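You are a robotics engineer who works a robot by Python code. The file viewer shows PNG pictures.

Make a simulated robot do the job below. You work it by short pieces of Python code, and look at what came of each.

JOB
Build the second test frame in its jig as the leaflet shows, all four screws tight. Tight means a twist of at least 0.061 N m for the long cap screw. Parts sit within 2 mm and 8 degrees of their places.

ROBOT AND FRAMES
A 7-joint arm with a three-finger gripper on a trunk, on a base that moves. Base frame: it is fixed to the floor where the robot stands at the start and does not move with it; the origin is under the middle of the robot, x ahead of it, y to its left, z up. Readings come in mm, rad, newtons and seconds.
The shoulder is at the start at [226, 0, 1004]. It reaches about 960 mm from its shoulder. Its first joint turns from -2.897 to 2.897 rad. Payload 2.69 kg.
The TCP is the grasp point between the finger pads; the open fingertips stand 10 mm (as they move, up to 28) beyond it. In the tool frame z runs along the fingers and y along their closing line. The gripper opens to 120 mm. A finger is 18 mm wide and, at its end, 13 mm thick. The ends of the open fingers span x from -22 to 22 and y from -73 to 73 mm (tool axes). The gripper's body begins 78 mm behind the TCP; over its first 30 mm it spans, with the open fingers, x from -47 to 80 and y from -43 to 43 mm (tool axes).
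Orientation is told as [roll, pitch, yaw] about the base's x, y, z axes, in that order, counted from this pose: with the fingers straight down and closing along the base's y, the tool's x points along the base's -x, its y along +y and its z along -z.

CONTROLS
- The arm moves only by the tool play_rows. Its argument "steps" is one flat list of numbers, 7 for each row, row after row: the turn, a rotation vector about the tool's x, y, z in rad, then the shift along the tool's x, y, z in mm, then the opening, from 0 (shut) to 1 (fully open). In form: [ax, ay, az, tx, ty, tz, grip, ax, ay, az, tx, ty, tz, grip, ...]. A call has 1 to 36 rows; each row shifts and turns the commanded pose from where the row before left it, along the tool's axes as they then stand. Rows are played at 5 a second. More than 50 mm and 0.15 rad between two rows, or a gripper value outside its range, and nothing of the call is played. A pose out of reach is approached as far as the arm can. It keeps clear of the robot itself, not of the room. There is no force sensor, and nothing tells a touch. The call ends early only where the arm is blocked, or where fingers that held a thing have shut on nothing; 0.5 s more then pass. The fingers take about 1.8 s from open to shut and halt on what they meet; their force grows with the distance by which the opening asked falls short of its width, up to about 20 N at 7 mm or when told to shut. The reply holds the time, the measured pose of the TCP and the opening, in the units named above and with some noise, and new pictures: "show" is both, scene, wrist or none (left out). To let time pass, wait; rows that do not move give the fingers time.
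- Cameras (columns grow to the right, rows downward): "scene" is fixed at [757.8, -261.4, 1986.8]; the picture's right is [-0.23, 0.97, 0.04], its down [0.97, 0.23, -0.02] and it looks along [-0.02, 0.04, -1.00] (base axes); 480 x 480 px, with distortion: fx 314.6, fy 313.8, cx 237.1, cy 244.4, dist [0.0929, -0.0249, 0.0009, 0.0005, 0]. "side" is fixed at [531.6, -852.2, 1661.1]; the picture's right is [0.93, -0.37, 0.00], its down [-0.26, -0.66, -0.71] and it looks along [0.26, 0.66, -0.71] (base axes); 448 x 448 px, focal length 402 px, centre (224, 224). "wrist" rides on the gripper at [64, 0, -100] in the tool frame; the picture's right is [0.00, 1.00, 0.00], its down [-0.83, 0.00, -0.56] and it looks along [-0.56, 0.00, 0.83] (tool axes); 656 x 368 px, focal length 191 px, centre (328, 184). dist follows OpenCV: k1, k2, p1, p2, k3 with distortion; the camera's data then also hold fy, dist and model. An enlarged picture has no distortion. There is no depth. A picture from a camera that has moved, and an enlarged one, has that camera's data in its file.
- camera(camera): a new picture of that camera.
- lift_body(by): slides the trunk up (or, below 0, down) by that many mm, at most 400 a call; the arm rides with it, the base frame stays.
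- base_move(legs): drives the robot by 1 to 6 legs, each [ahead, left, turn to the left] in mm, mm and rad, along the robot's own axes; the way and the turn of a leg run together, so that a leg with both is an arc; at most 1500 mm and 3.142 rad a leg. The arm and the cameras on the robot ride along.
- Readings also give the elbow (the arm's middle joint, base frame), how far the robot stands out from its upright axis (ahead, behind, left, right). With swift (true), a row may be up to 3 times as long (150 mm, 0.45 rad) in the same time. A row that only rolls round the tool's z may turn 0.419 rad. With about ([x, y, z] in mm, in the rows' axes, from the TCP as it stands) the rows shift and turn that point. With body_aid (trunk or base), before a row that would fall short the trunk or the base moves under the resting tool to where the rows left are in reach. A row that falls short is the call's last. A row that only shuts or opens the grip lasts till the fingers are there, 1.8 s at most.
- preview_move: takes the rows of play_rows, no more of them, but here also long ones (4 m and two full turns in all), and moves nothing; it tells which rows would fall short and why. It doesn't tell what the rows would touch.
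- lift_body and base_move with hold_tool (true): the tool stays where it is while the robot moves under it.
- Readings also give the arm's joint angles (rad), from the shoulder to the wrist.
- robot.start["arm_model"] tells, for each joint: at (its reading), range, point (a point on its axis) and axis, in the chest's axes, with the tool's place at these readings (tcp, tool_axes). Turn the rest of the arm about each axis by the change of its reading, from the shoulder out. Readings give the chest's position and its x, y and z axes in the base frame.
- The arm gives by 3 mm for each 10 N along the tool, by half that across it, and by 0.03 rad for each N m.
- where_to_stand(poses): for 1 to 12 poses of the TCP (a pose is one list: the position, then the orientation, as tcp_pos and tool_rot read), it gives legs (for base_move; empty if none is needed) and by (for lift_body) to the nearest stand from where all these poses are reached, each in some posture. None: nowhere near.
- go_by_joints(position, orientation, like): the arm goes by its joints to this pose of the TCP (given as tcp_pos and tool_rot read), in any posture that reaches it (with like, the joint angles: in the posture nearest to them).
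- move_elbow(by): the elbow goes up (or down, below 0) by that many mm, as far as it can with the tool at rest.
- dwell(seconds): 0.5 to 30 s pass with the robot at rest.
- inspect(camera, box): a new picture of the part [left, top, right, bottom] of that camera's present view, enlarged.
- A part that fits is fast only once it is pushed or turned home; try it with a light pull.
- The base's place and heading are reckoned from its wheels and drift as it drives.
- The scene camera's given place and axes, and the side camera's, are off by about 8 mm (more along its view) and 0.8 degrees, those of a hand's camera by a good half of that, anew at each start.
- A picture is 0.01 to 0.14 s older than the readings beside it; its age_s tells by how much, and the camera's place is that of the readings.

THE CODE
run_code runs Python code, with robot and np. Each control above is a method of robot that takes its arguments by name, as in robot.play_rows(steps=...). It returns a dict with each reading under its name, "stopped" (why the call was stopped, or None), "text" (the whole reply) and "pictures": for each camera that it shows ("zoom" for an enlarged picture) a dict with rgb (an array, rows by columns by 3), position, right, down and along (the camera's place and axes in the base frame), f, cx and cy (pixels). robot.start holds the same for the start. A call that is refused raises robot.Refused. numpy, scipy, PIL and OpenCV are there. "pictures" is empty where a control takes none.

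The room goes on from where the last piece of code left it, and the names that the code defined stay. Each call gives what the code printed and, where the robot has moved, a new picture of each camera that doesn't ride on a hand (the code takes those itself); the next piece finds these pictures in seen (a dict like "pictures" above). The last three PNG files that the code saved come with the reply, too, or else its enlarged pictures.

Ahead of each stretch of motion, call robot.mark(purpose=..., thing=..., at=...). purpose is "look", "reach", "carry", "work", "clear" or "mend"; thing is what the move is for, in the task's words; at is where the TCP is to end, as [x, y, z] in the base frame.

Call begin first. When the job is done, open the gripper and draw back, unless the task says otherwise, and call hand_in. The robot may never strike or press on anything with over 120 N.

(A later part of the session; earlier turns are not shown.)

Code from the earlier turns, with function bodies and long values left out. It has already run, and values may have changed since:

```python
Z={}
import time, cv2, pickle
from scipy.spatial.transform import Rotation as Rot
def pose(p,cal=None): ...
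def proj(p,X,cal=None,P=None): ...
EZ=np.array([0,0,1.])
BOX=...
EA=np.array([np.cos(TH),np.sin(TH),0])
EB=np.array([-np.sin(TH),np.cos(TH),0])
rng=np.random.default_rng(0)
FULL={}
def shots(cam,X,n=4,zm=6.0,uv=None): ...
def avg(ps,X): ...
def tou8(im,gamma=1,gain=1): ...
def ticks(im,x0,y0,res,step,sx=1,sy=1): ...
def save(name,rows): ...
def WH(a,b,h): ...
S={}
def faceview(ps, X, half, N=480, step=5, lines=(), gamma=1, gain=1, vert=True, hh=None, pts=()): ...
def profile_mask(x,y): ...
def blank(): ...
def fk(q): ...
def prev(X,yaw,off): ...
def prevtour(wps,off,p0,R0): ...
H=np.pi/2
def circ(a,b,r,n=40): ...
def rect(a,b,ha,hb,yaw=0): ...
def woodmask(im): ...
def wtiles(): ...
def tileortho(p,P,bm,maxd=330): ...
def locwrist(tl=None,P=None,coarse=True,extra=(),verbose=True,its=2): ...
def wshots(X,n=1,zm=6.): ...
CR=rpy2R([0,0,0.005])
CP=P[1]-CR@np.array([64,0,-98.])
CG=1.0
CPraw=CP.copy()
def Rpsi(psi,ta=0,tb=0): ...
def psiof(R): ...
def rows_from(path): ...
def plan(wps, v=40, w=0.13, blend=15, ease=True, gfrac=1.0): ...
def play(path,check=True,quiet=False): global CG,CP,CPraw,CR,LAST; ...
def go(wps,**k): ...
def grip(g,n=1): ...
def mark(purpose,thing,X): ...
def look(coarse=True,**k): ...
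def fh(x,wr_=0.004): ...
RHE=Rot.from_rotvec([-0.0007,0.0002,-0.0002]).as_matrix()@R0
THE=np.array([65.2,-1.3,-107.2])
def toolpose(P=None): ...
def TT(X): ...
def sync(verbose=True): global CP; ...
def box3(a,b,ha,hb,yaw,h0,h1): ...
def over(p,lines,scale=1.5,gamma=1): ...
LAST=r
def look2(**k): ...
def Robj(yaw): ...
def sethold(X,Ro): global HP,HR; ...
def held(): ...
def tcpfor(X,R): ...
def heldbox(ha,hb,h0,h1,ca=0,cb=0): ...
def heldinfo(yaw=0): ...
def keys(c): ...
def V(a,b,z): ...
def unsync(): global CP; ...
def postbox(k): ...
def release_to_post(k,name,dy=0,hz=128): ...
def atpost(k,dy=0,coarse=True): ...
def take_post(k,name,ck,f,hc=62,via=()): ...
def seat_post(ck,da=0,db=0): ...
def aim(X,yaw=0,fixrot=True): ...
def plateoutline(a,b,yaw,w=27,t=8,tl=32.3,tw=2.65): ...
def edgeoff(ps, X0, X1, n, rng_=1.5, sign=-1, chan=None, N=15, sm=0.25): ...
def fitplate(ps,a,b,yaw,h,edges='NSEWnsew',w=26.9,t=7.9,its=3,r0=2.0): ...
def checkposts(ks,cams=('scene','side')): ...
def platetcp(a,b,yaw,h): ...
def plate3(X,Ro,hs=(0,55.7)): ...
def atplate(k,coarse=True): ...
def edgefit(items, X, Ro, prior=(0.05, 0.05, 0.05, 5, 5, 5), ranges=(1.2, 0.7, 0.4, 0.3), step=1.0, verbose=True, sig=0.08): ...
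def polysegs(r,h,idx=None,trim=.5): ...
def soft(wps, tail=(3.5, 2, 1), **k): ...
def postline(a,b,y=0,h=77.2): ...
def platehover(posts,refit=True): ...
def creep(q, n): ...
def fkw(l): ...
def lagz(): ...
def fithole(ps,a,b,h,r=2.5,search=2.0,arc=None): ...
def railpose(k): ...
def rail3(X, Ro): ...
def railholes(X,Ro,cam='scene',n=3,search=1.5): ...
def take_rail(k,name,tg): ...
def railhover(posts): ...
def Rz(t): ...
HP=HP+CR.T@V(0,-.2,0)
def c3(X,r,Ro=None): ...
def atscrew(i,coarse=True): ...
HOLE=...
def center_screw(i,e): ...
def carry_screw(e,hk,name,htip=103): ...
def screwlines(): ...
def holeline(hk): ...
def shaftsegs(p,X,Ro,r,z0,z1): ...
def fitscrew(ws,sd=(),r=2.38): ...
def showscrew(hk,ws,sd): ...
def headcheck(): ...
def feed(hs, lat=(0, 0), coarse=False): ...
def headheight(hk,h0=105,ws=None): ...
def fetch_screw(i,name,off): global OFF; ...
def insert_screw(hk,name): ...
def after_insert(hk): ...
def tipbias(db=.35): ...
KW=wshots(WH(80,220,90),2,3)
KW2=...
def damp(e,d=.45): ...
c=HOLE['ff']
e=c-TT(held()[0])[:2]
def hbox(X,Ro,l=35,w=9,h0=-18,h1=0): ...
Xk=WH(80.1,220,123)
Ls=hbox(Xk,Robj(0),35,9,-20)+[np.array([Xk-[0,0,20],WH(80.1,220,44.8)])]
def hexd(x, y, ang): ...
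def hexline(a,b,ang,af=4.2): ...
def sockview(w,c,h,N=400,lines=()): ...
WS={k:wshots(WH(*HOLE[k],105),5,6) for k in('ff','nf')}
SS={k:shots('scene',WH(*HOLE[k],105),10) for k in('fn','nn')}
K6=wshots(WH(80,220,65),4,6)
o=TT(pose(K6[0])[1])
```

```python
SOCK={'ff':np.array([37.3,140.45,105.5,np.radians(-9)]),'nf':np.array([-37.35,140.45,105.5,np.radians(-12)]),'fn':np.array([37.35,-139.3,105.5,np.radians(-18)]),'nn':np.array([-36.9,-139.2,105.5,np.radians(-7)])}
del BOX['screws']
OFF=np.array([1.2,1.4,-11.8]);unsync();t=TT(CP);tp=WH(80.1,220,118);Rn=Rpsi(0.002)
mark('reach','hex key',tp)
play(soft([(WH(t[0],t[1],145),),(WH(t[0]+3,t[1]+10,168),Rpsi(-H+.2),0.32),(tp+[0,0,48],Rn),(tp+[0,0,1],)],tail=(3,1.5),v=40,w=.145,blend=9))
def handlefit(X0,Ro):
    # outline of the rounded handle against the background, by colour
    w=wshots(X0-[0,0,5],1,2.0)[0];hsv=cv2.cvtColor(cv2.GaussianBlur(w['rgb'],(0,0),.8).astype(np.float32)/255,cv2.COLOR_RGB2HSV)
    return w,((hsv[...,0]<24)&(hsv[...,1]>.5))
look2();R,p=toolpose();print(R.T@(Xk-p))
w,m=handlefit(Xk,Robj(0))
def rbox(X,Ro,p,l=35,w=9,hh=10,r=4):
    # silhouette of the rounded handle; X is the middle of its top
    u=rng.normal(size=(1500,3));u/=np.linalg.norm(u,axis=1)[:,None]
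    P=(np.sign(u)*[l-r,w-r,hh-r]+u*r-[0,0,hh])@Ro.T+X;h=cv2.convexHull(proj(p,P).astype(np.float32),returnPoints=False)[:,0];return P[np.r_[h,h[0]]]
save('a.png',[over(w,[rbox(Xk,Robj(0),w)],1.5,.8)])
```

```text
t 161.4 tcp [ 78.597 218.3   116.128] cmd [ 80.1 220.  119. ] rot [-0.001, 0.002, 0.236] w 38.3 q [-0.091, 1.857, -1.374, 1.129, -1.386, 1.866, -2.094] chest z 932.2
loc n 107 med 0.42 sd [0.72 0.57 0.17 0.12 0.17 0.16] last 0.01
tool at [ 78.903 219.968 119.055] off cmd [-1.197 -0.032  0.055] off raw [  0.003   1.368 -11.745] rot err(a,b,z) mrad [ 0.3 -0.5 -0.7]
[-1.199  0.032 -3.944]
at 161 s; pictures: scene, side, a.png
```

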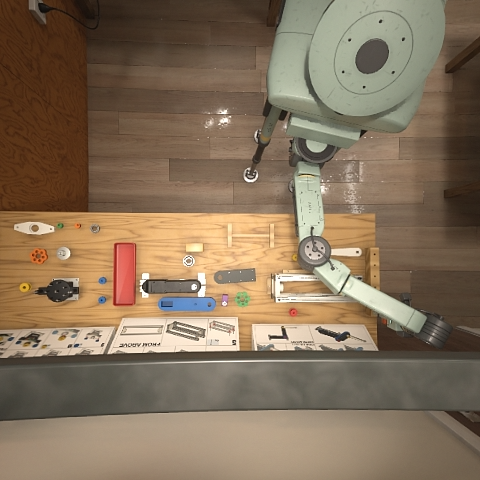

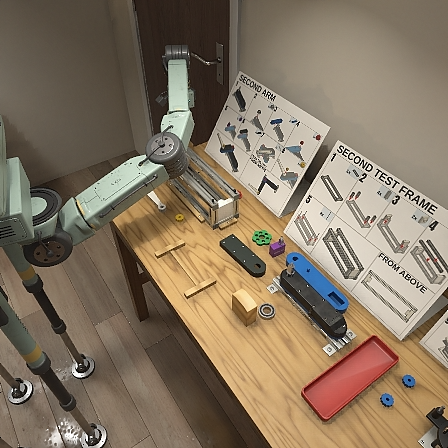

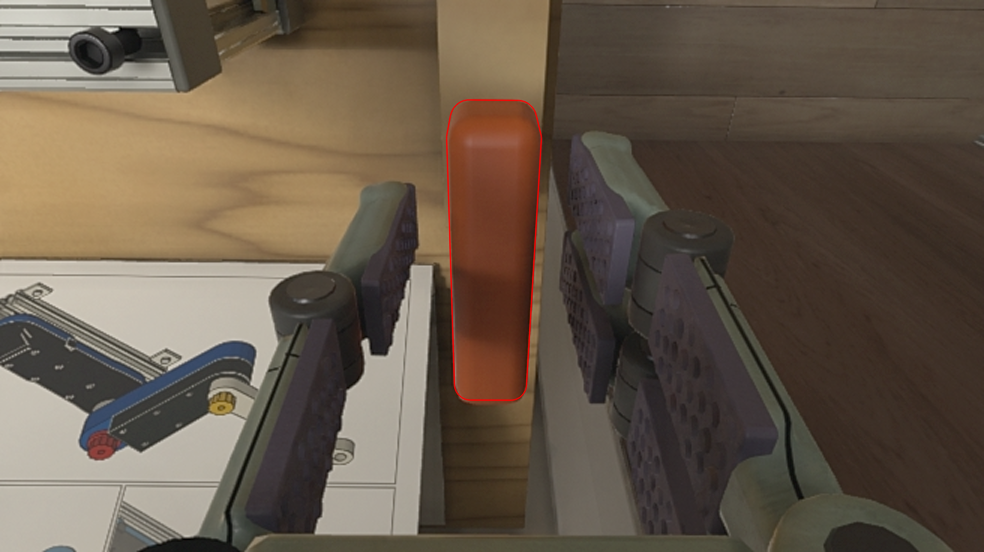

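```python
play(creep((CP+V(.8,0,-1),CR),2))
look2(coarse=False,its=2);R,p=toolpose();e=R.T@(Xk-p);print(e,R.T@(Xk-[0,0,120]-p))
if abs(e[0])<.4:
    grip(0);look2(coarse=False,its=2);R,p=toolpose();e=R.T@(Xk-p);print(e,R.T@(Xk-[0,0,120]-p))
w,m=handlefit(Xk,Robj(0))
save('a.png',[over(w,[rbox(Xk,Robj(0),w)],1.5,.8)[:,200:800]])
```

```text
t 162.1 tcp [ 78.506 219.657 115.428] cmd [ 79.703 219.968 118.055] rot [-0.001, 0.002, 0.236] w 38.3 q [-0.093, 1.857, -1.375, 1.124, -1.388, 1.866, -2.098] chest z 932.2
loc n 104 med 0.35 sd [0.73 0.55 0.16 0.11 0.17 0.16] last 0.07
tool at [ 80.024 220.113 118.345] off cmd [0.321 0.145 0.29 ] off raw [  0.324   1.513 -11.455] rot err(a,b,z) mrad [ 0.9 -1.2 -0.4]
[-0.082 -0.109 -4.655] [  0.064  -0.22  115.344]
t 163.1 tcp [ 78.632 219.319 115.328] cmd [ 80.024 220.113 118.345] rot [-0.001, 0.002, 0.236] w 17.7 q [-0.091, 1.855, -1.375, 1.126, -1.388, 1.866, -2.1] chest z 932.2
loc n 108 med 0.35 sd [0.68 0.53 0.15 0.11 0.16 0.15] last 0.1
tool at [ 80.211 219.751 118.036] off cmd [ 0.187 -0.362 -0.309] off raw [  0.511   1.151 -11.764] rot err(a,b,z) mrad [ 0.6 -0.9 -0.7]
[ 0.106  0.252 -4.964] [  0.216   0.177 115.036]
at 163 s; pictures: scene, side, a.png
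```

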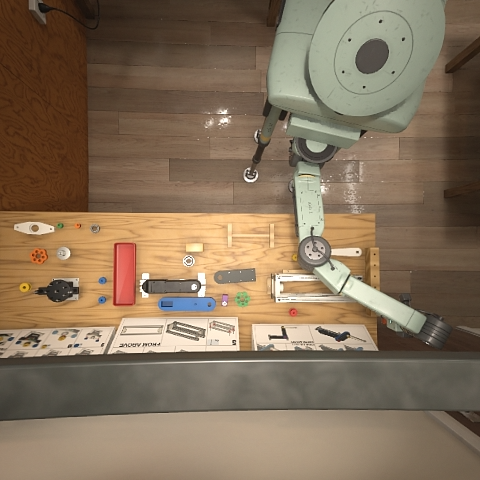

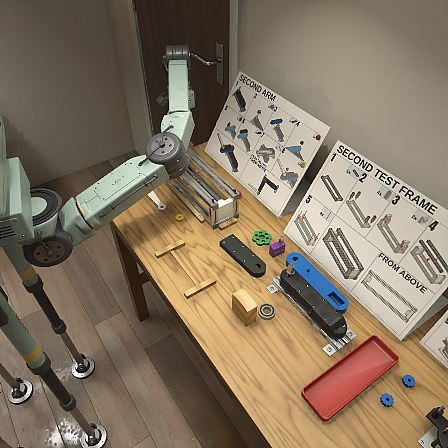

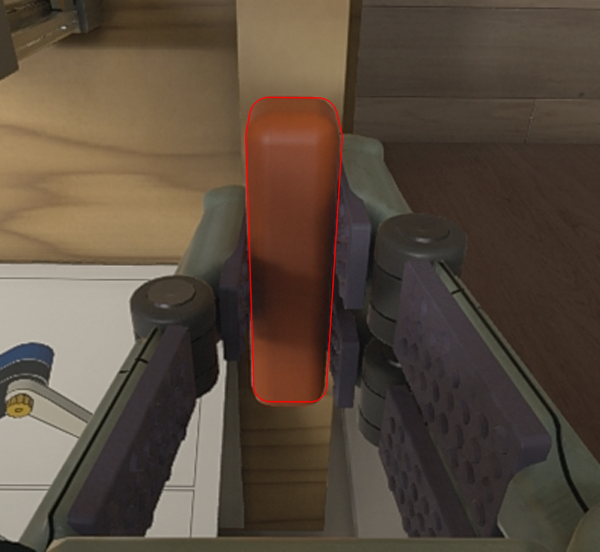

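```python
KL=120.0
sethold(Xk-[0,0,KL],Robj(0));HP[1]=0;print(HP)
KEYREF=w;KEYHOME=(CPraw.copy(),CR.copy(),toolpose())
del BOX['key']
c=SOCK['fn']
mark('carry','hex key',tcpfor(WH(c[0],c[1],102.5),CR))
z0=LAST['chest position'][2]
r=robot.lift_body(by=95);LAST=r;print(r['text'])
CP=CP+[0,0,95];CPraw=CPraw+[0,0,95]
look2();heldinfo()
w,m=handlefit(held()[0]+[0,0,KL],Robj(0));X,Ro=held()
save('a.png',[over(w,[rbox(X+Ro[:,2]*KL,Ro,w)],1.2,.8)])
```

```text
[  0.216   0.    115.036]
t: 164.8
tcp_pos: [839.0, 315.0, 1011.6]
tool_rot: [-0.001, 0.002, 0.236]
grip_width: 17.7
joint angles: [-0.093, 1.855, -1.374, 1.124, -1.389, 1.868, -2.1]
elbow: [708.4, 1.0, 1136.2]
trunk travel left (down, up): [-606.0, 8.0]
robot x, y, heading: [143.7, -67.8, 0.004]
stands out: [749.0, 306.0, 430.0, 306.0]
chest position: [266.6, -68.4, 1028.6]
chest axes: [[1.0, 0.0045, -0.0002], [-0.0045, 1.0, -0.0001], [0.0002, 0.0001, 1.0]]
loc n 135 med 0.42 sd [0.82 0.73 0.27 0.23 0.27 0.21] last 0.04
tool at [ 80.646 219.448 212.779] off cmd [ 0.435 -0.304 -0.257] off raw [  0.946   0.848 -12.021] rot err(a,b,z) mrad [ 1.5  0.  -0.9]
held at [ 80.429 219.616  97.744] rot(a,b,z) mrad [ 0.8  0.9 -0.2]
at 165 s; pictures: scene, side, a.png
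```

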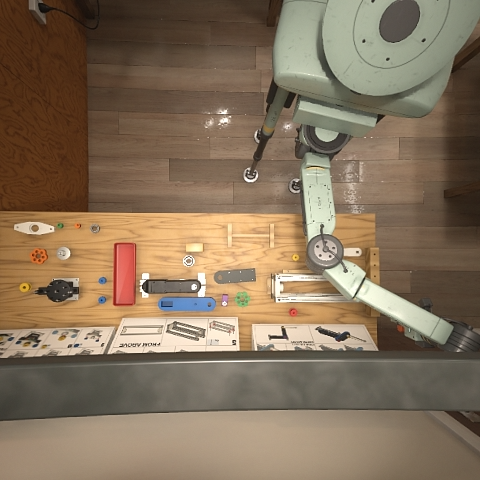

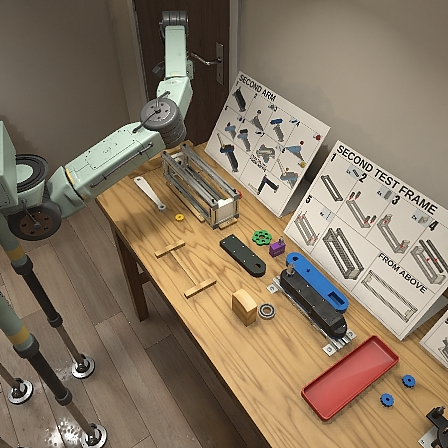

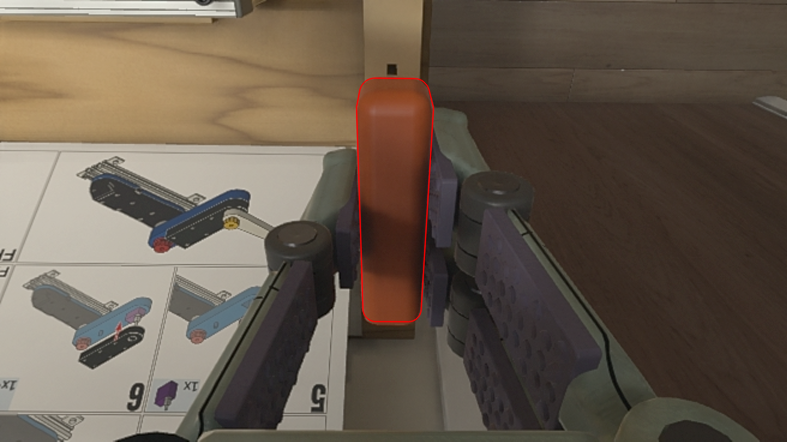

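```python
def headsegs(p,X,r=3.97):
    # outline of a cap head whose top's middle is X, as this camera sees it
    d=Robj(0).T@(X-pose(p)[1]);az=np.arctan2(d[1],d[0]);S_=[]
    def pt(t,z,rr=r): return np.array([rr*np.cos(t),rr*np.sin(t),z])
    ts=az+np.linspace(-H,H,11)
    S_+=[(pt(t0,-.4),pt(t1,-.4)) for t0,t1 in zip(ts[:-1],ts[1:])]
    S_+=[(pt(t0+np.pi,-4.95),pt(t1+np.pi,-4.95)) for t0,t1 in zip(ts[:-1],ts[1:])]
    if abs(d[2])/np.linalg.norm(d)<.9: S_+=[(pt(az+s_*H,-.8),pt(az+s_*H,-4.6)) for s_ in(-1,1,-1,1)]
    return S_
def headlines(p,X): return [X+np.array(s_)@Robj(0).T for s_ in headsegs(p,X)]
def fithead(k,cams=('scene','side'),n=4,prior=(1,1,2),h=None):
    c=SOCK[k];X=WH(c[0],c[1],c[2] if h is None else h);sh={cam:(wshots(X,2,6) if cam=='wrist' else shots(cam,X,n)) for cam in cams}
    X,_=edgefit([(p,headsegs(p,X)) for cam in cams for p in sh[cam]],X,Robj(0),prior=(1e-4,)*3+tuple(prior),ranges=(.9,.6,.5),verbose=False)
    print(k,'head',TT(X));return X,sh
rows=[[],[]];HREF={}
for k in SOCK:
    X,sh=fithead(k,n=6);HREF[k]=(X,sh)
    for i,cam in enumerate(sh): rows[i].append(faceview(sh[cam],X-[0,0,3],9,N=330,vert=False,gamma=.6,lines=headlines(sh[cam][0],X)))
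save('a.png',rows)
```

```text
ff head [ 36.643 139.867 106.691]
nf head [-37.082 140.62  106.148]
fn head [  37.416 -139.065  105.889]
nn head [ -36.938 -139.097  105.882]
at 165 s; pictures: a.png
```

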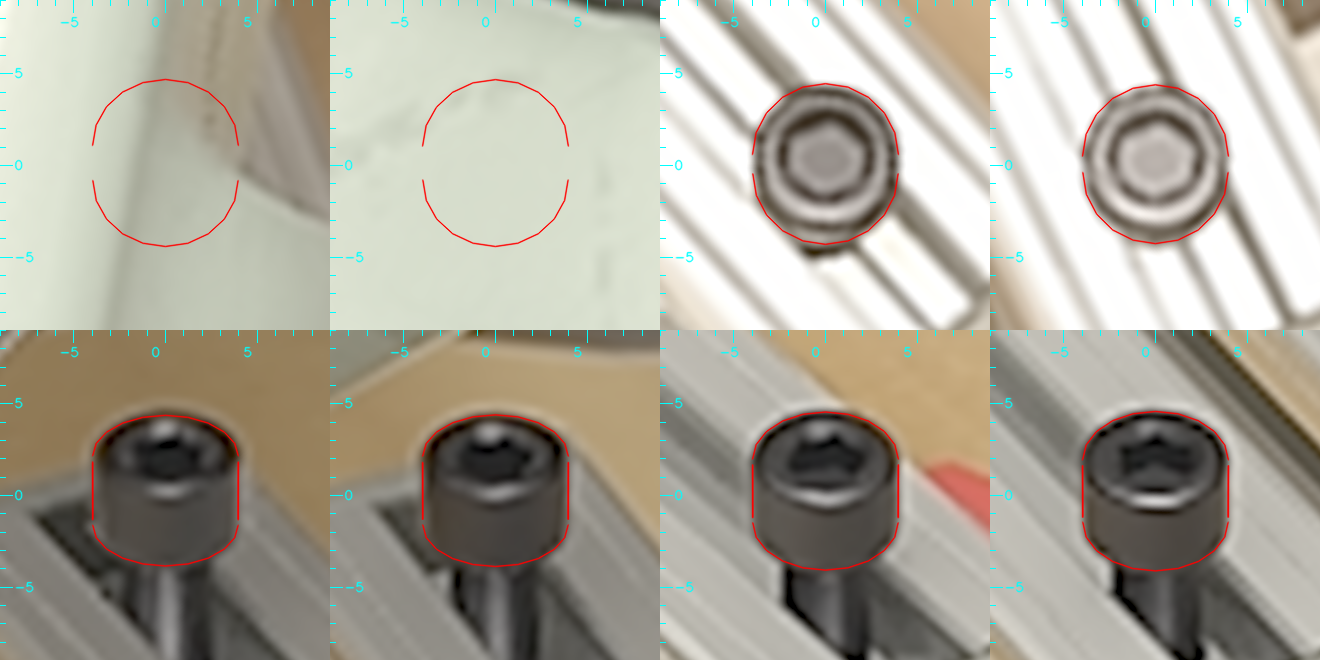

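```python
SOCK['fn'][:3]=[37.42,-139.07,105.9];SOCK['nn'][:3]=[-36.94,-139.1,105.9];SOCK['ff'][:3]=[37.2,140.7,105.9];SOCK['nf'][:3]=[-37.05,140.7,105.9]
c=SOCK['fn'];Rn=Rpsi(c[3]);OFF=np.array([0.0,2.0,-12.0]);unsync()
play(soft([(CP+V(-5,-20,28),),(tcpfor(WH(c[0],c[1],128),Rn),Rn),(tcpfor(WH(c[0],c[1],111),Rn),)],tail=(3,1.5,.8),v=36,blend=9))
look2();X,Ro=heldinfo(c[3])
def keysegs(p,X,Ro,z0=3,z1=35,R=2.27):
    d=Ro.T@(X-pose(p)[1]);n=np.cross(d,[0,0,1.]);t=np.arange(6)*np.pi/3;C=np.c_[R*np.cos(t),R*np.sin(t),np.zeros(6)];q=C[(C@n).argmax()]
    return [(s_*q+[0,0,z0],s_*q+[0,0,z1]) for s_ in(-1,1)]
def keylines(p,X,Ro): return [X+np.array(s_)@Ro.T for s_ in keysegs(p,X,Ro)]+[X+np.c_[hexline(0,0,0,3.93),np.zeros(7)]@Ro.T]
sd=shots('side',X+[0,0,15],8);sc=shots('scene',X,2)
save('a.png',[[faceview(sd,X+[0,0,30],45,N=440,lines=keylines(sd[0],X,Ro),step=20,gamma=.8),faceview(sd,X,9,N=440,gamma=.7,step=2),faceview(sc,X,30,N=440,vert=False,step=10)]])
```

```text
t 168.0 tcp [  37.591 -142.209  223.028] cmd [  37.626 -139.137  226.036] rot [0.002, -0.001, -0.079] w 17.7 q [0.787, 1.89, -1.286, 1.555, -1.243, 1.845, -2.196] chest z 1028.0
loc n 296 med 0.51 sd [0.38 0.1  0.06 0.05 0.12 0.06] last 0.03
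tool at [  37.681 -139.451  225.862] off cmd [ 0.056 -0.314 -0.174] off raw [  0.056   1.686 -12.174] rot err(a,b,z) mrad [ 0.8 -2.3  1.6]
held at [  37.744 -139.294  110.826] rot(a,b,z) mrad [ 0.5 -1.3  0.3]
at 168 s; pictures: scene, side, a.png
```

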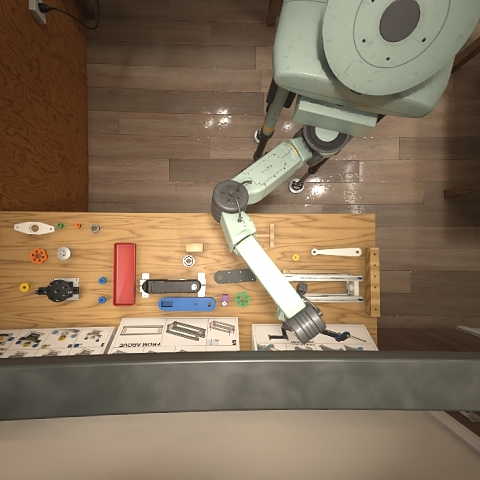

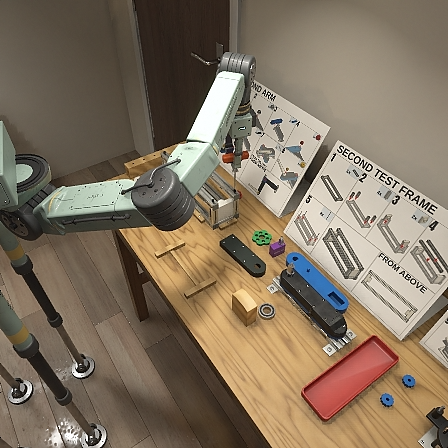

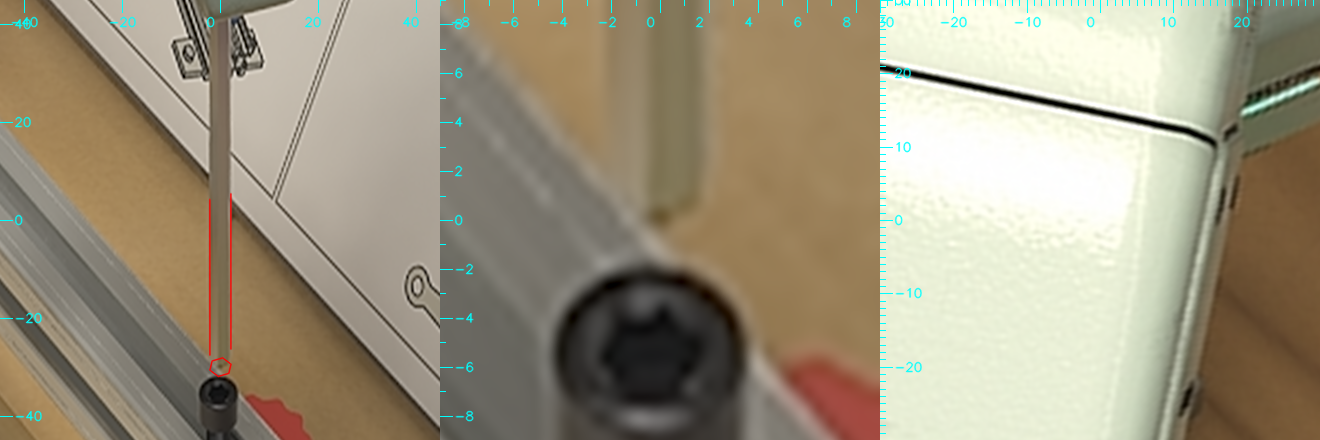

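```python
def sideshot(k,n=4,half=9,N=400,dh=0):
    c=SOCK[k];C=WH(c[0],c[1],104+dh);sd=shots('side',C+[0,0,10],n);X,Ro=held()
    return faceview(sd,C,half,N=N,gamma=.7,step=2,lines=[X+np.array(s_)@Ro.T for s_ in keysegs(sd[0],X,Ro,8,30)]),sd
def tip(): return TT(held()[0])
def lk(coarse=False):
    look(P=(CR@RHE,CP+CR@THE),coarse=coarse,its=2,verbose=False);R,p=toolpose();off=TT(p)-TT(CP);sync(False)
    e=Rot.from_matrix(R@CR.T).as_rotvec()
    print('tip',np.round(tip(),2),'off',np.round(off,2),'raw',np.round(TT(p)-TT(CPraw),2),'psi',round(np.degrees(psiof(R)),1),'roterr',np.round(np.array([e@EA,e@EB,e[2]])*1e3,1),'w',LAST['grip_width'],'q7',LAST['joint angles'][6]);return off
def down(hs,lat=(0,0)):
    h=tip()[2];p0=CP+V(lat[0],lat[1],0);play([(p0+[0,0,z-h],CR,CG) for z in hs],quiet=True);return lk()
e=c[:2]-tip()[:2];down([108.8,107.3,106.4],e*.5);i1,_=sideshot('fn')
e=c[:2]-tip()[:2];print(e)
ims=[i1]
if np.linalg.norm(e)<.5:
    down([105.4,104.2,103,102]);ims.append(sideshot('fn')[0])
save('a.png',[ims])
```

```text
tip [  37.03 -139.31  106.29] off [-0.57 -0.13 -0.11] raw [ -0.51   1.56 -12.28] psi -17.9 roterr [ 0.8 -2.5  1.3] w 17.7 q7 -2.192
[0.394 0.235]
tip [  37.29 -139.3   102.68] off [0.27 0.02 0.68] raw [ -0.25   1.58 -11.6 ] psi -17.9 roterr [ 0.7 -2.4  1.5] w 17.7 q7 -2.19
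at 170 s; pictures: scene, side, a.png
```

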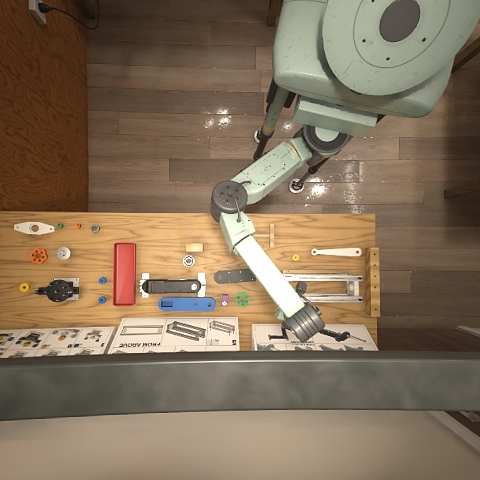

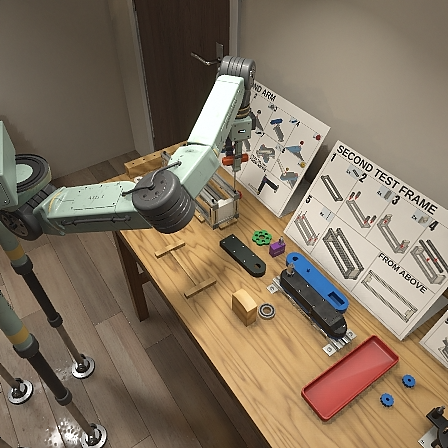

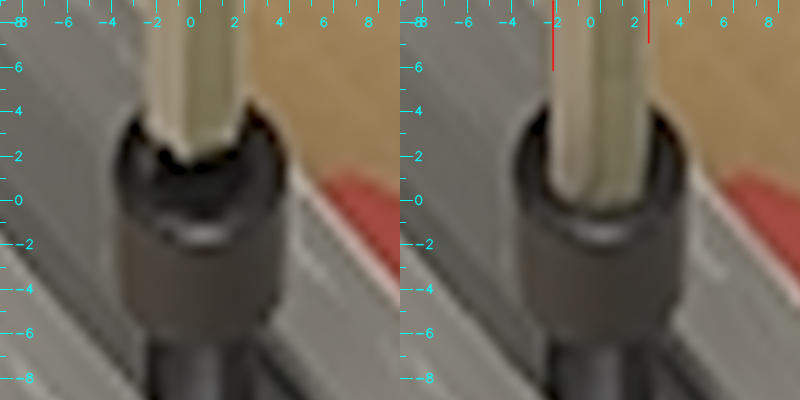

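```python
def roll(ang,w=0.418):
    n=int(np.ceil(abs(ang)/w));return [(CP,CR@Rot.from_rotvec([0,0,ang*(i+1)/n]).as_matrix(),CG) for i in range(n)]
def headh(k,h0,sd=None):
    # the head's height from the side camera: its lower rim and flanks, with the key in it
    c=SOCK[k];X=WH(c[0],c[1],h0);sd=sd or shots('side',X,5)
    Xr,sh=HREF[k];Xr=WH(*HREFP[k]);o=pose(sd[0])[1];d=Xr-o;e1=np.cross(d,EZ);e1/=np.linalg.norm(e1)
    yy,xx=np.meshgrid(np.arange(-7.5,3.6,.1),np.arange(-4.3,4.31,.1),indexing='ij');G=Xr+xx[...,None]*e1+yy[...,None]*EZ
    tn=abs(d[2])/np.hypot(d[0],d[1])
    m=((np.abs(xx)>2.9)|(yy<-2.5*tn))&(yy<tn*np.sqrt(np.maximum(4.2**2-xx**2,0))-.3)&(yy>-4.6-tn*np.sqrt(np.maximum(16-xx**2,0)))
    f=lambda ps,G:np.log(avg(ps,G).mean(-1).clip(3,255))
    ref=f(sh['side'],G)[m];ref=ref-ref.mean()
    y2,x2=np.meshgrid(np.arange(-12.5,5.6,.1),np.arange(-5.8,5.81,.1),indexing='ij');big=f(sd,Xr+x2[...,None]*e1+y2[...,None]*EZ)
    best=(-1,0,0)
    for i in range(big.shape[0]-m.shape[0]):
        for j in range(big.shape[1]-m.shape[1]):
            u=big[i:i+m.shape[0],j:j+m.shape[1]][m];u=u-u.mean();cc=u@ref/np.linalg.norm(u)/np.linalg.norm(ref)
            if cc>best[0]: best=(cc,i*.1-5,j*.1-1.5)
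    print(k,'head top',round(HREFP[k][2]+best[1],2),'sideways',round(best[2],2),'cc',round(best[0],2));return HREFP[k][2]+best[1]
HREFP={k:SOCK[k][:3].copy() for k in SOCK}
mark('work','far right screw',CP-[0,0,4])
down([101.5,100.3]);i1,sd=sideshot('fn');headh('fn',105,sd)
play(roll(np.radians(140)),quiet=True);lk();i2,sd=sideshot('fn');headh('fn',105,sd)
save('a.png',[[i1,i2]]);print(LAST['text'])
```

```text
tip [  37.3  -139.35  101.74] off [ 0.01 -0.08  1.44] raw [ -0.24   1.5  -10.16] psi -17.9 roterr [ 0.9 -2.4  1.5] w 17.7 q7 -2.19
fn head top 105.8 sideways 0.0 cc 0.81
tip [  37.52 -138.9   101.31] off [-0.18  0.69 -0.43] raw [ -0.42   2.19 -10.59] psi -157.9 roterr [-1.3 -2.3  1.6] w 17.7 q7 0.218
fn head top 105.5 sideways 0.0 cc 0.79
t: 172.2
tcp_pos: [878.8, -42.6, 1015.4]
tool_rot: [0.001, 0.003, -2.523]
grip_width: 17.7
joint angles: [0.82, 1.981, -1.391, 1.58, -1.155, 1.728, 0.218]
elbow: [616.0, -281.3, 1178.4]
joints allow a turn about the tool's z of: [2.793, -3.316]
trunk travel left (down, up): [-606.0, 8.0]
robot x, y, heading: [143.7, -67.8, 0.004]
stands out: [815.0, 306.0, 306.0, 306.0]
chest position: [266.9, -69.7, 1028.3]
chest axes: [[1.0, 0.0045, 0.0003], [-0.0045, 1.0, 0.0], [-0.0003, 0.0, 1.0]]
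at 172 s; pictures: scene, side, a.png
```

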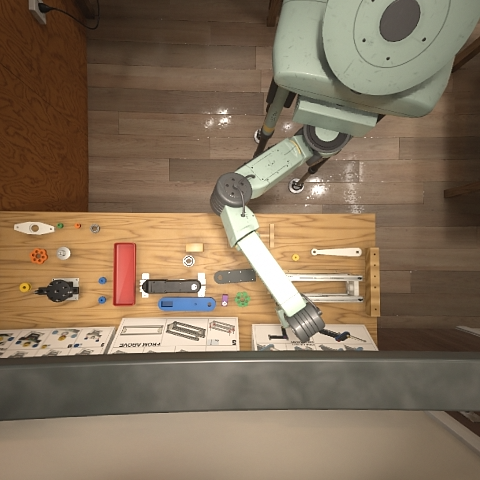

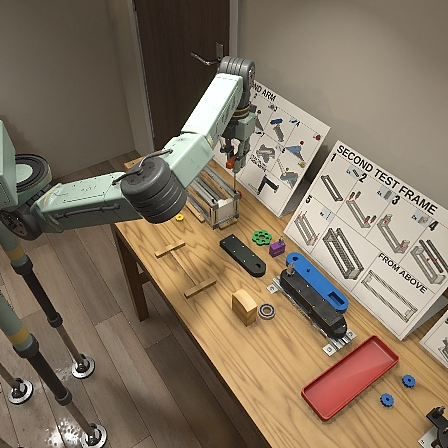

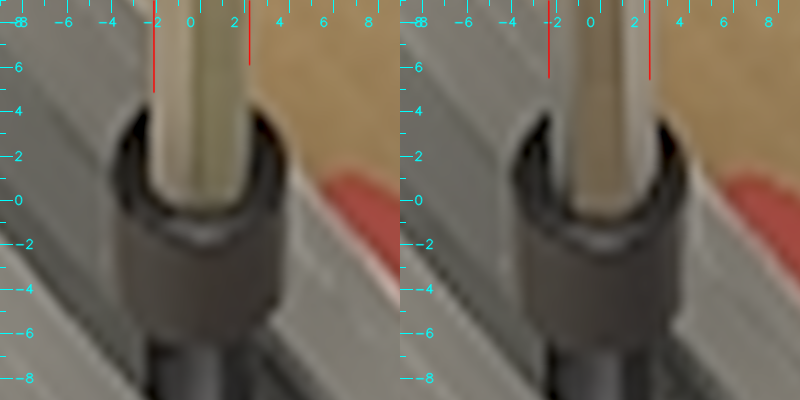

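```python
play(roll(np.radians(142)),quiet=True);lk();i1,sd=sideshot('fn');hh=headh('fn',105,sd)
ZFREE=-12.0
def preload(): return (CP-CPraw)[2]-ZFREE
def liftback(ang=307,up=5.6):
    d=preload()+up;p0=CP.copy();path=[(p0+[0,0,d*.6],CR,CG),(p0+[0,0,d],CR,CG)]
    n=int(np.ceil(np.radians(ang)/.418));path+=[(p0+[0,0,d],CR@Rot.from_rotvec([0,0,-np.radians(ang)*(i+1)/n]).as_matrix(),CG) for i in range(n)]
    play(path,quiet=True);return lk()
liftback();i2,sd=sideshot('fn');headh('fn',105,sd)
save('a.png',[[i1,i2]]);print(LAST['joint angles'])
```

```text
tip [  37.45 -139.31  101.06] off [-0.28 -0.57 -0.25] raw [ -0.69   1.63 -10.84] psi 59.7 roterr [ 2.4 -6.8 -5.2] w 17.7 q7 2.698
fn head top 105.2 sideways 0.0 cc 0.79
tip [  36.93 -139.56  107.07] off [ 0.25 -0.33 -0.76] raw [ -0.44   1.29 -11.59] psi 6.9 roterr [ 1.7 -1.1 -1.5] w 17.7 q7 -2.621
fn head top 105.2 sideways -0.1 cc 0.87
[0.782, 1.868, -1.272, 1.56, -1.262, 1.859, -2.621]
at 178 s; pictures: scene, side, a.png
```

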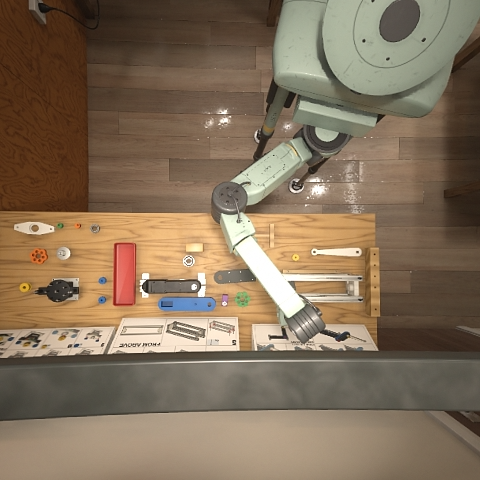

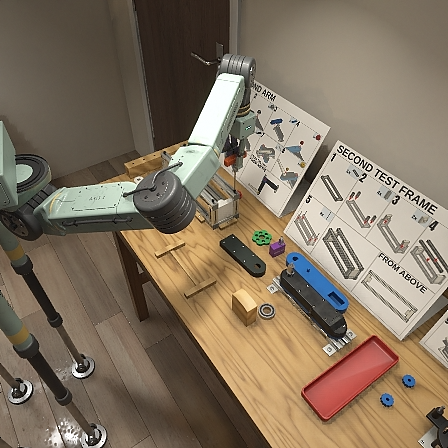

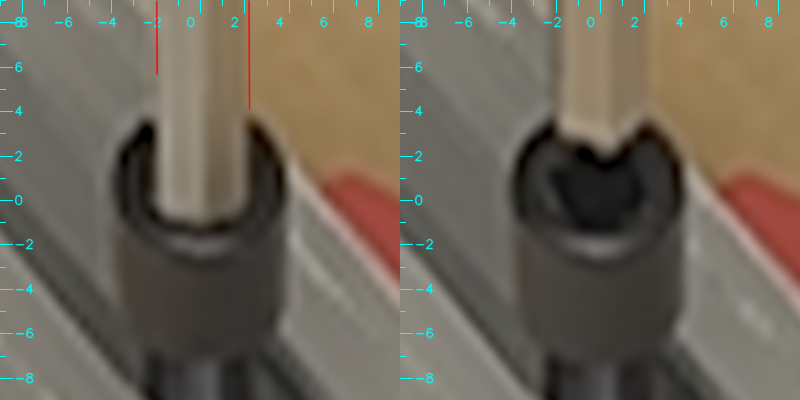

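```python
FLOOR={'fn':101.06};TIPXY={'fn':np.array([37.3,-139.3])};TURN={'fn':275}
def seat(k,press=1.6):
    fl=FLOOR[k];e=TIPXY[k]-tip()[:2]
    if np.linalg.norm(e)>0.85:
        down([fl+4.8],damp(e));e=TIPXY[k]-tip()[:2]
        if np.linalg.norm(e)>0.85: print('not centred',e);return False
    down([fl+4.2,fl+2.6,fl+.8,fl-press],e*.4 if np.linalg.norm(e)>.3 else (0,0))
    ok=tip()[2]<fl+.35
    if not ok: print('NOT SEATED')
    return ok
def stroke(k,ang=307):
    play(roll(np.radians(ang)),quiet=True);lk(coarse=True);d=FLOOR[k]-tip()[2];FLOOR[k]=tip()[2];TURN[k]+=ang-7;print('   sank',round(d,2),'total turn',TURN[k]);return d
ims=[]
for i in range(3):
    if not seat('fn'): break
    d=stroke('fn');im,sd=sideshot('fn',N=330);ims.append(im);headh('fn',104,sd)
    if d<.4 or LAST['grip_width']>18.3: break
    liftback()
save('a.png',[ims or [sideshot('fn')[0]]])
```

```text
tip [  37.13 -139.39  101.15] off [-0.1   0.05  1.69] raw [-0.54  1.34 -9.9 ] psi 6.8 roterr [ 1.8 -2.3 -4.4] w 17.7 q7 -2.616
tip [  37.03 -139.31  100.42] off [-0.51 -0.18 -0.74] raw [ -1.04   1.17 -10.63] psi 60.0 roterr [ 5.5 -4.9  0.4] w 17.7 q7 2.67
   sank 0.64 total turn 575
fn head top 104.4 sideways -0.1 cc 0.79
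tip [  37.19 -138.8   105.79] off [ 0.64  1.   -1.59] raw [ -0.4    2.17 -12.22] psi 6.7 roterr [-0.1 -1.7 -4.5] w 17.7 q7 -2.609
tip [  37.11 -139.11  100.42] off [-0.09 -0.54  1.6 ] raw [ -0.49   1.62 -10.62] psi 6.7 roterr [ 3.5 -1.4 -4.7] w 17.7 q7 -2.608
tip [  36.98 -139.29   99.75] off [-0.34  0.16 -0.67] raw [ -0.83   1.78 -11.29] psi 59.8 roterr [ 2.1 -2.3 -2.9] w 17.7 q7 2.667
   sank 0.67 total turn 875
fn head top 103.7 sideways -0.1 cc 0.78
tip [  36.71 -140.67  106.18] off [-0.01 -0.81  0.12] raw [ -0.84   0.98 -11.17] psi 6.8 roterr [-4.3 -1.  -3.1] w 17.7 q7 -2.615
tip [  37.34 -138.98  103.98] off [ 0.46  0.31 -0.57] raw [ -0.39   1.28 -11.74] psi 6.7 roterr [-0.3  0.1 -4.4] w 17.7 q7 -2.611
tip [  37.07 -138.95   99.77] off [-0.26  0.16  1.62] raw [ -0.65   1.45 -10.12] psi 6.7 roterr [-0.3  0.  -4.9] w 17.7 q7 -2.609
tip [  36.87 -139.36   99.07] off [-0.12 -0.63 -0.7 ] raw [ -0.77   0.81 -10.83] psi 59.8 roterr [ 3.   1.7 -3.9] w 17.7 q7 2.688
   sank 0.69 total turn 1175
fn head top 103.0 sideways -0.1 cc 0.8
tip [  37.26 -138.61  104.86] off [ 0.34  0.69 -0.98] raw [ -0.43   1.5  -11.81] psi 6.9 roterr [ 2.1  0.3 -1.9] w 17.7 q7 -2.625
at 201 s; pictures: scene, side, a.png
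```

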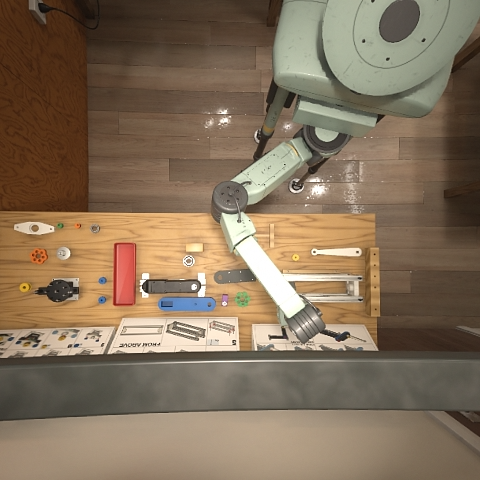

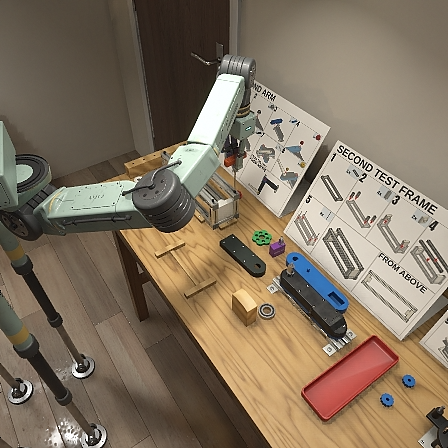

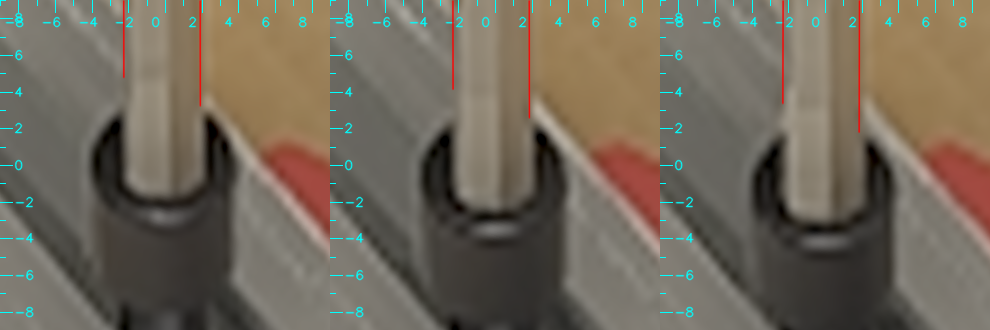

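```python
def handle_twist(n=2):
    ps=shots('wrist',None,n,2.2,uv=np.array([328,178.]))
    for p in ps: p['pose']=(RHE,THE)
    segs=[((x0,s_*8.97,3.7),(x0+15,s_*8.97,3.7)) for s_ in(-1,1) for x0 in(-30,-15,0,15)]+[((34.85,-4,17),(34.85,4,17)),((-33.9,-4,1.25),(-33.9,4,1.25))]
    global HT
    X,Ro=edgefit([(p,segs) for p in ps],HT[0],HT[1],prior=(1e-4,1e-4,.2,2,2,2),ranges=(1.5,.7,.4,.3),verbose=False)
    HT=(X,Ro);return np.r_[Rot.from_matrix(Ro).as_rotvec()[2]*1e3,X]
HT=(np.array([0.1,0,-5.]),np.eye(3))
print(handle_twist(),handle_twist())
TIPXY['fn']=np.array([37.1,-139.15])
if seat('fn'):
    print(handle_twist())
    stroke('fn',262);print(handle_twist())
im,sd=sideshot('fn',n=8,N=440,half=8,dh=-4);hh=headh('fn',103,sd)
c=SOCK['fn'];Ls=[(c3(WH(c[0],c[1],97.2),3.97),(0,255,0))]+[(WH(np.full(2,37.2+s_*3.1),np.array([-149,-125]),np.full(2,97.2)),(0,0,255)) for s_ in(-1,1)]
# the head's own height, from the close pictures of the left screws
k='nf';X=WH(-37.12,140.65,105.9);w=WS[k]
save('a.png',[[im,faceview(sd,WH(c[0],c[1],100),8,N=440,gamma=.7,step=2,lines=Ls),faceview(w,X-[0,0,3],7,N=440,gamma=.6,step=2,vert=False,lines=[c3(X-[0,0,5],3.97),c3(X,2.7)])]])
```

```text
[-4.299  0.432 -0.014 -5.589] [-6.859  0.759  0.046 -6.966]
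tip [  37.16 -138.82   99.06] off [-0.13  0.14  1.59] raw [ -0.56   1.64 -10.22] psi 6.8 roterr [ 1.  -0.5 -3.9] w 17.7 q7 -2.62
[-7.193  0.74   0.067 -6.937]
tip [  37.21 -139.56   98.55] off [ 0.44 -0.51 -0.51] raw [ -0.12   1.14 -10.73] psi 105.0 roterr [ 0.5  5.2 -0.2] w 17.7 q7 1.902
   sank 0.52 total turn 1430
[-6.895  0.785  0.093 -6.968]
fn head top 102.6 sideways 0.0 cc 0.84
at 205 s; pictures: scene, side, a.png
```

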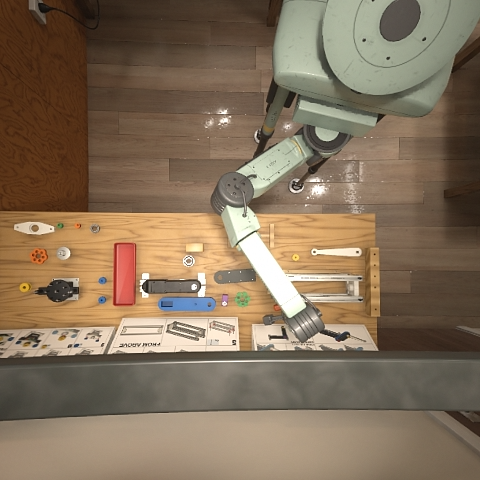

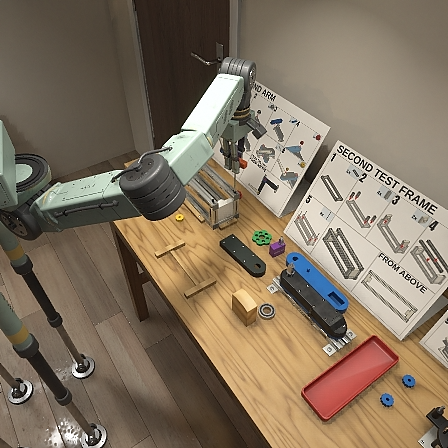

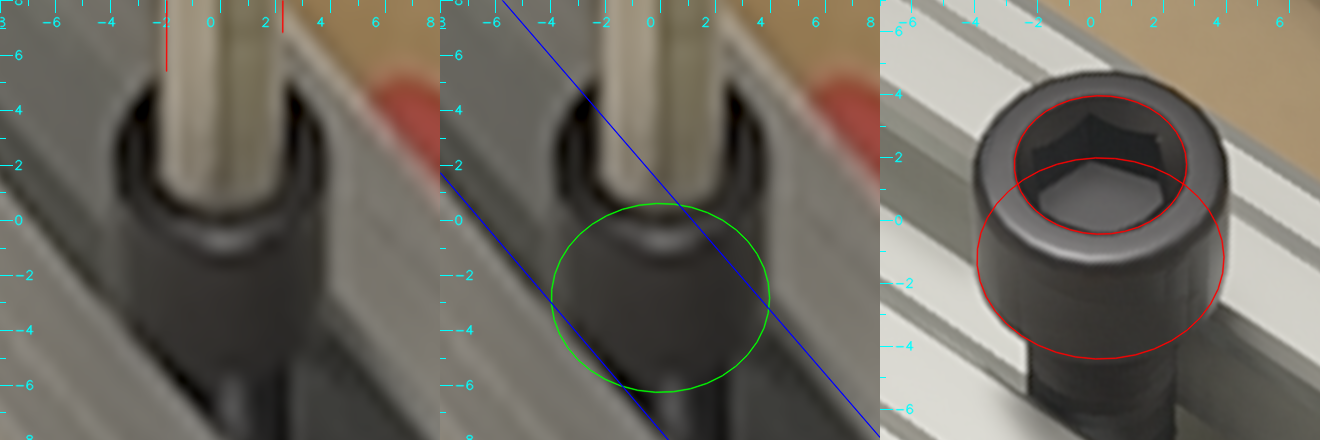

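```python
def feel(k,step=12,nmax=16,base=None,thr=6):
    for i in range(nmax):
        if LAST['joint angles'][6]+np.radians(step)>2.9: print('end of wrist');return False
        play(roll(np.radians(step)),quiet=True);TURN[k]+=step;lk();tw=handle_twist();print('   turn',TURN[k],'twist',np.round(tw-[base,0,0,0],2))
        if abs(tw[0]-base)>thr or LAST['grip_width']>17.95: return True
        FLOOR[k]=min(FLOOR[k],tip()[2])
    return False
play(roll(np.radians(45)),quiet=True);TURN['fn']+=45;lk();FLOOR['fn']=tip()[2];tw=handle_twist();print(tw)
if abs(tw[0]+7)<3:
    liftback()
    if seat('fn'):
        stroke('fn',47);tw=handle_twist();print(tw)
        if abs(tw[0]+7)<3: print(feel('fn',base=-7,thr=2))
save('a.png',[sideshot('fn',dh=-4)[0]])
```

```text
tip [  37.09 -139.27   98.36] off [-0.4   0.35 -0.19] raw [ -0.52   1.49 -10.91] psi 59.7 roterr [-0.2  1.3 -6. ] w 17.7 q7 2.676
[-9.533  0.745  0.125 -6.993]
tip [  37.   -138.67  105.33] off [-0.3   0.22  0.28] raw [ -0.82   1.71 -10.64] psi 6.6 roterr [ 1.7 -1.4 -7.6] w 17.7 q7 -2.608
tip [  37.85 -138.78   98.4 ] off [ 0.57 -0.02  1.64] raw [-0.25  1.69 -8.99] psi 7.2 roterr [ 2.6 -3.5  2.9] w 17.7 q7 -2.616
tip [  38.26 -138.53   98.24] off [ 0.21  0.44 -0.17] raw [-0.05  2.13 -9.16] psi -39.9 roterr [-0.5 -4.9  2.1] w 17.7 q7 -1.819
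   sank 0.12 total turn 1515
[-1.759  0.806  0.212 -7.109]
at 211 s; pictures: scene, side, a.png
```

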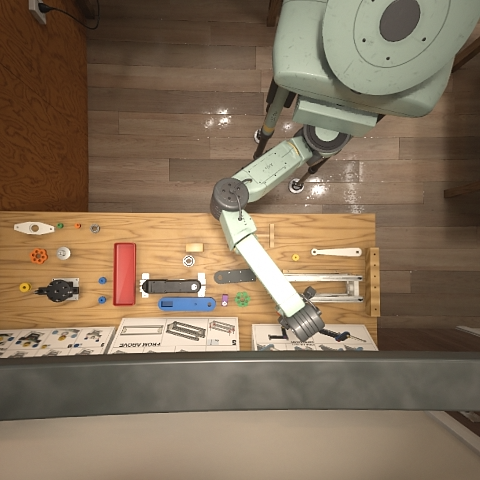

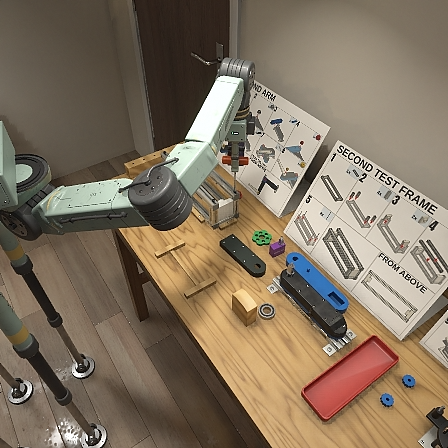

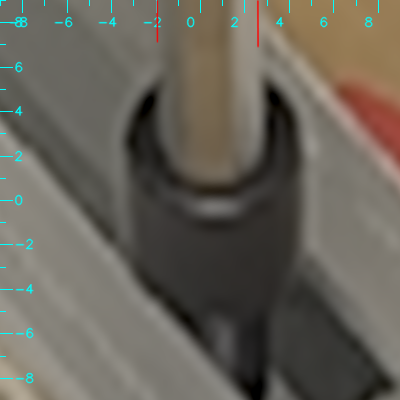

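```python
def handle_twist(show=False):
    out=[];ims=[]
    for x0,x1 in((22,31),(-31,-20)):
        xx,yy=np.meshgrid(np.arange(x0,x1,.25),np.arange(-20,20,.04),indexing='ij');G=np.stack([xx,yy,np.full(xx.shape,-2.)],-1)
        uv=proj(FULL['wrist'],G.mean((0,1)),P=(RHE,THE));ps=shots('wrist',None,2,6,uv=uv)
        for p in ps: p['pose']=(RHE,THE)
        im=avg(ps,G);ims.append(cv2.resize(tou8(im,.7),(600,150)));pr=im.mean(0);q=(pr[:,0]-pr[:,1])/(pr[:,0]+pr[:,1]+1e-3);y=yy[0]
        i0=np.argmin(np.abs(y));th=.5*(np.median(q[np.abs(y)<4])+.08)
        r=i0+np.argmax(q[i0:]<th);l=i0-np.argmax(q[i0::-1]<th);out.append(((x0+x1)/2,(y[r]+y[l])/2,y[r]-y[l]))
    o=np.array(out);res=np.array([(o[0,1]-o[1,1])/(o[0,0]-o[1,0])*1e3,o[:,1].mean(),o[0,2],o[1,2]])
    return (res,ims) if show else res
r_,ims=handle_twist(True);print(r_,handle_twist());save('a.png',[ims])
```

```text
[ 1.538 -0.14  17.72  17.4  ] [ 1.538 -0.14  17.72  17.4  ]
at 211 s; pictures: a.png
```

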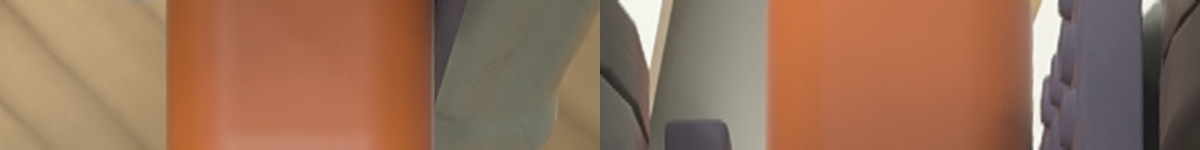

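```python
play([(CP+V(-.6,-.4,.8),CR@Rot.from_rotvec([0,0,.14]).as_matrix(),CG)],quiet=True);TURN['fn']+=8
print(feel('fn',step=14,base=1.5,thr=5))
save('a.png',[sideshot('fn',dh=-4)[0]])
```

```text
tip [  38.01 -138.41   98.19] off [ 0.24  0.08 -0.85] raw [  0.2    2.21 -10.01] psi -61.8 roterr [ 2.9 -5.3  3.2] w 17.7 q7 -1.45
   turn 1537 twist [ 0.81 -0.16 17.64 17.48]
tip [  38.03 -138.41   98.08] off [-0.05 -0.22 -0.11] raw [  0.15   1.99 -10.12] psi -75.9 roterr [ 4.6 -5.4  2.8] w 17.7 q7 -1.215
   turn 1551 twist [ 1.19 -0.17 17.64 17.68]
tip [  37.94 -138.45   98.  ] off [-0.24  0.45 -0.08] raw [ -0.09   2.44 -10.2 ] psi -89.7 roterr [ 0.3 -6.3  5. ] w 17.7 q7 -0.979
   turn 1565 twist [ 0.81 -0.16 17.56 17.56]
tip [  37.78 -138.56   98.07] off [-0.02 -0.56  0.07] raw [ -0.11   1.88 -10.13] psi -103.9 roterr [ 4.3 -4.6  2. ] w 17.7 q7 -0.731
   turn 1579 twist [ 0.42 -0.15 17.56 17.6 ]
tip [  37.84 -138.44   98.05] off [ 0.03  0.7  -0.02] raw [ -0.08   2.58 -10.15] psi -117.9 roterr [-0.6 -4.3  2.6] w 17.7 q7 -0.499
   turn 1593 twist [ 0.04 -0.14 17.64 17.56]
tip [  37.66 -138.53   98.04] off [-0.08 -0.12 -0.01] raw [ -0.16   2.46 -10.16] psi -131.9 roterr [-0.1 -3.1  2.3] w 17.7 q7 -0.243
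   turn 1607 twist [-1.5  -0.14 17.56 17.64]
tip [  37.74 -138.5    97.99] off [-0.19 -0.17 -0.05] raw [ -0.35   2.29 -10.21] psi -145.8 roterr [ 2.  -5.2  4.3] w 17.7 q7 -0.01
   turn 1621 twist [-1.88 -0.11 17.6  17.64]
tip [  37.8  -138.63   97.96] off [ 0.31 -0.54 -0.04] raw [ -0.04   1.75 -10.24] psi -159.7 roterr [ 6.  -2.8  6.1] w 17.7 q7 0.239
   turn 1635 twist [-0.73 -0.12 17.48 17.64]
tip [  37.91 -138.66   97.96] off [0.04 0.32 0.  ] raw [ -0.     2.07 -10.24] psi -173.8 roterr [ 3.4 -3.4  3. ] w 17.7 q7 0.475
   turn 1649 twist [ 0.81 -0.1  17.52 17.68]
tip [  37.82 -139.02   97.92] off [-0.01 -0.22 -0.04] raw [ -0.01   1.84 -10.28] psi 172.1 roterr [ 2.7 -2.6  1.6] w 17.7 q7 0.735
   turn 1663 twist [ 1.19 -0.05 17.64 17.68]
tip [  37.79 -138.97   97.89] off [ 0.08  0.16 -0.03] raw [  0.07   2.   -10.31] psi 158.0 roterr [ 2.1 -1.8  0.2] w 17.7 q7 0.979
   turn 1677 twist [ 0.42 -0.05 17.76 17.64]
tip [  37.7  -139.06   97.89] off [ 0.23 -0.67  0.  ] raw [  0.3    1.33 -10.3 ] psi 144.1 roterr [7.6 0.8 2.8] w 17.7 q7 1.215
   turn 1691 twist [-0.35 -0.03 17.76 17.64]
tip [  37.64 -139.07   97.89] off [-0.45  0.21 -0.01] raw [ -0.15   1.54 -10.31] psi 130.3 roterr [ 6.  -2.9  5.8] w 17.7 q7 1.459
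   turn 1705 twist [-0.35 -0.01 17.72 17.6 ]
tip [  37.32 -139.32   97.85] off [-0.24 -0.08 -0.03] raw [ -0.38   1.46 -10.34] psi 116.0 roterr [ 4.8 -2.6  1. ] w 17.7 q7 1.709
   turn 1719 twist [ 0.42 -0.01 17.68 17.48]
tip [  37.16 -139.25   97.8 ] off [-0.01  0.04 -0.05] raw [ -0.4    1.51 -10.4 ] psi 102.0 roterr [ 5.2 -1.7  0.2] w 17.7 q7 1.962
   turn 1733 twist [ 0.81  0.02 17.6  17.36]
tip [  37.16 -139.11   97.78] off [-0.39  0.09 -0.02] raw [ -0.79   1.6  -10.42] psi 87.8 roterr [ 5.6 -5.6 -2.4] w 17.7 q7 2.203
   turn 1747 twist [-0.73  0.04 17.56 17.32]
False
at 222 s; pictures: scene, side, a.png
```

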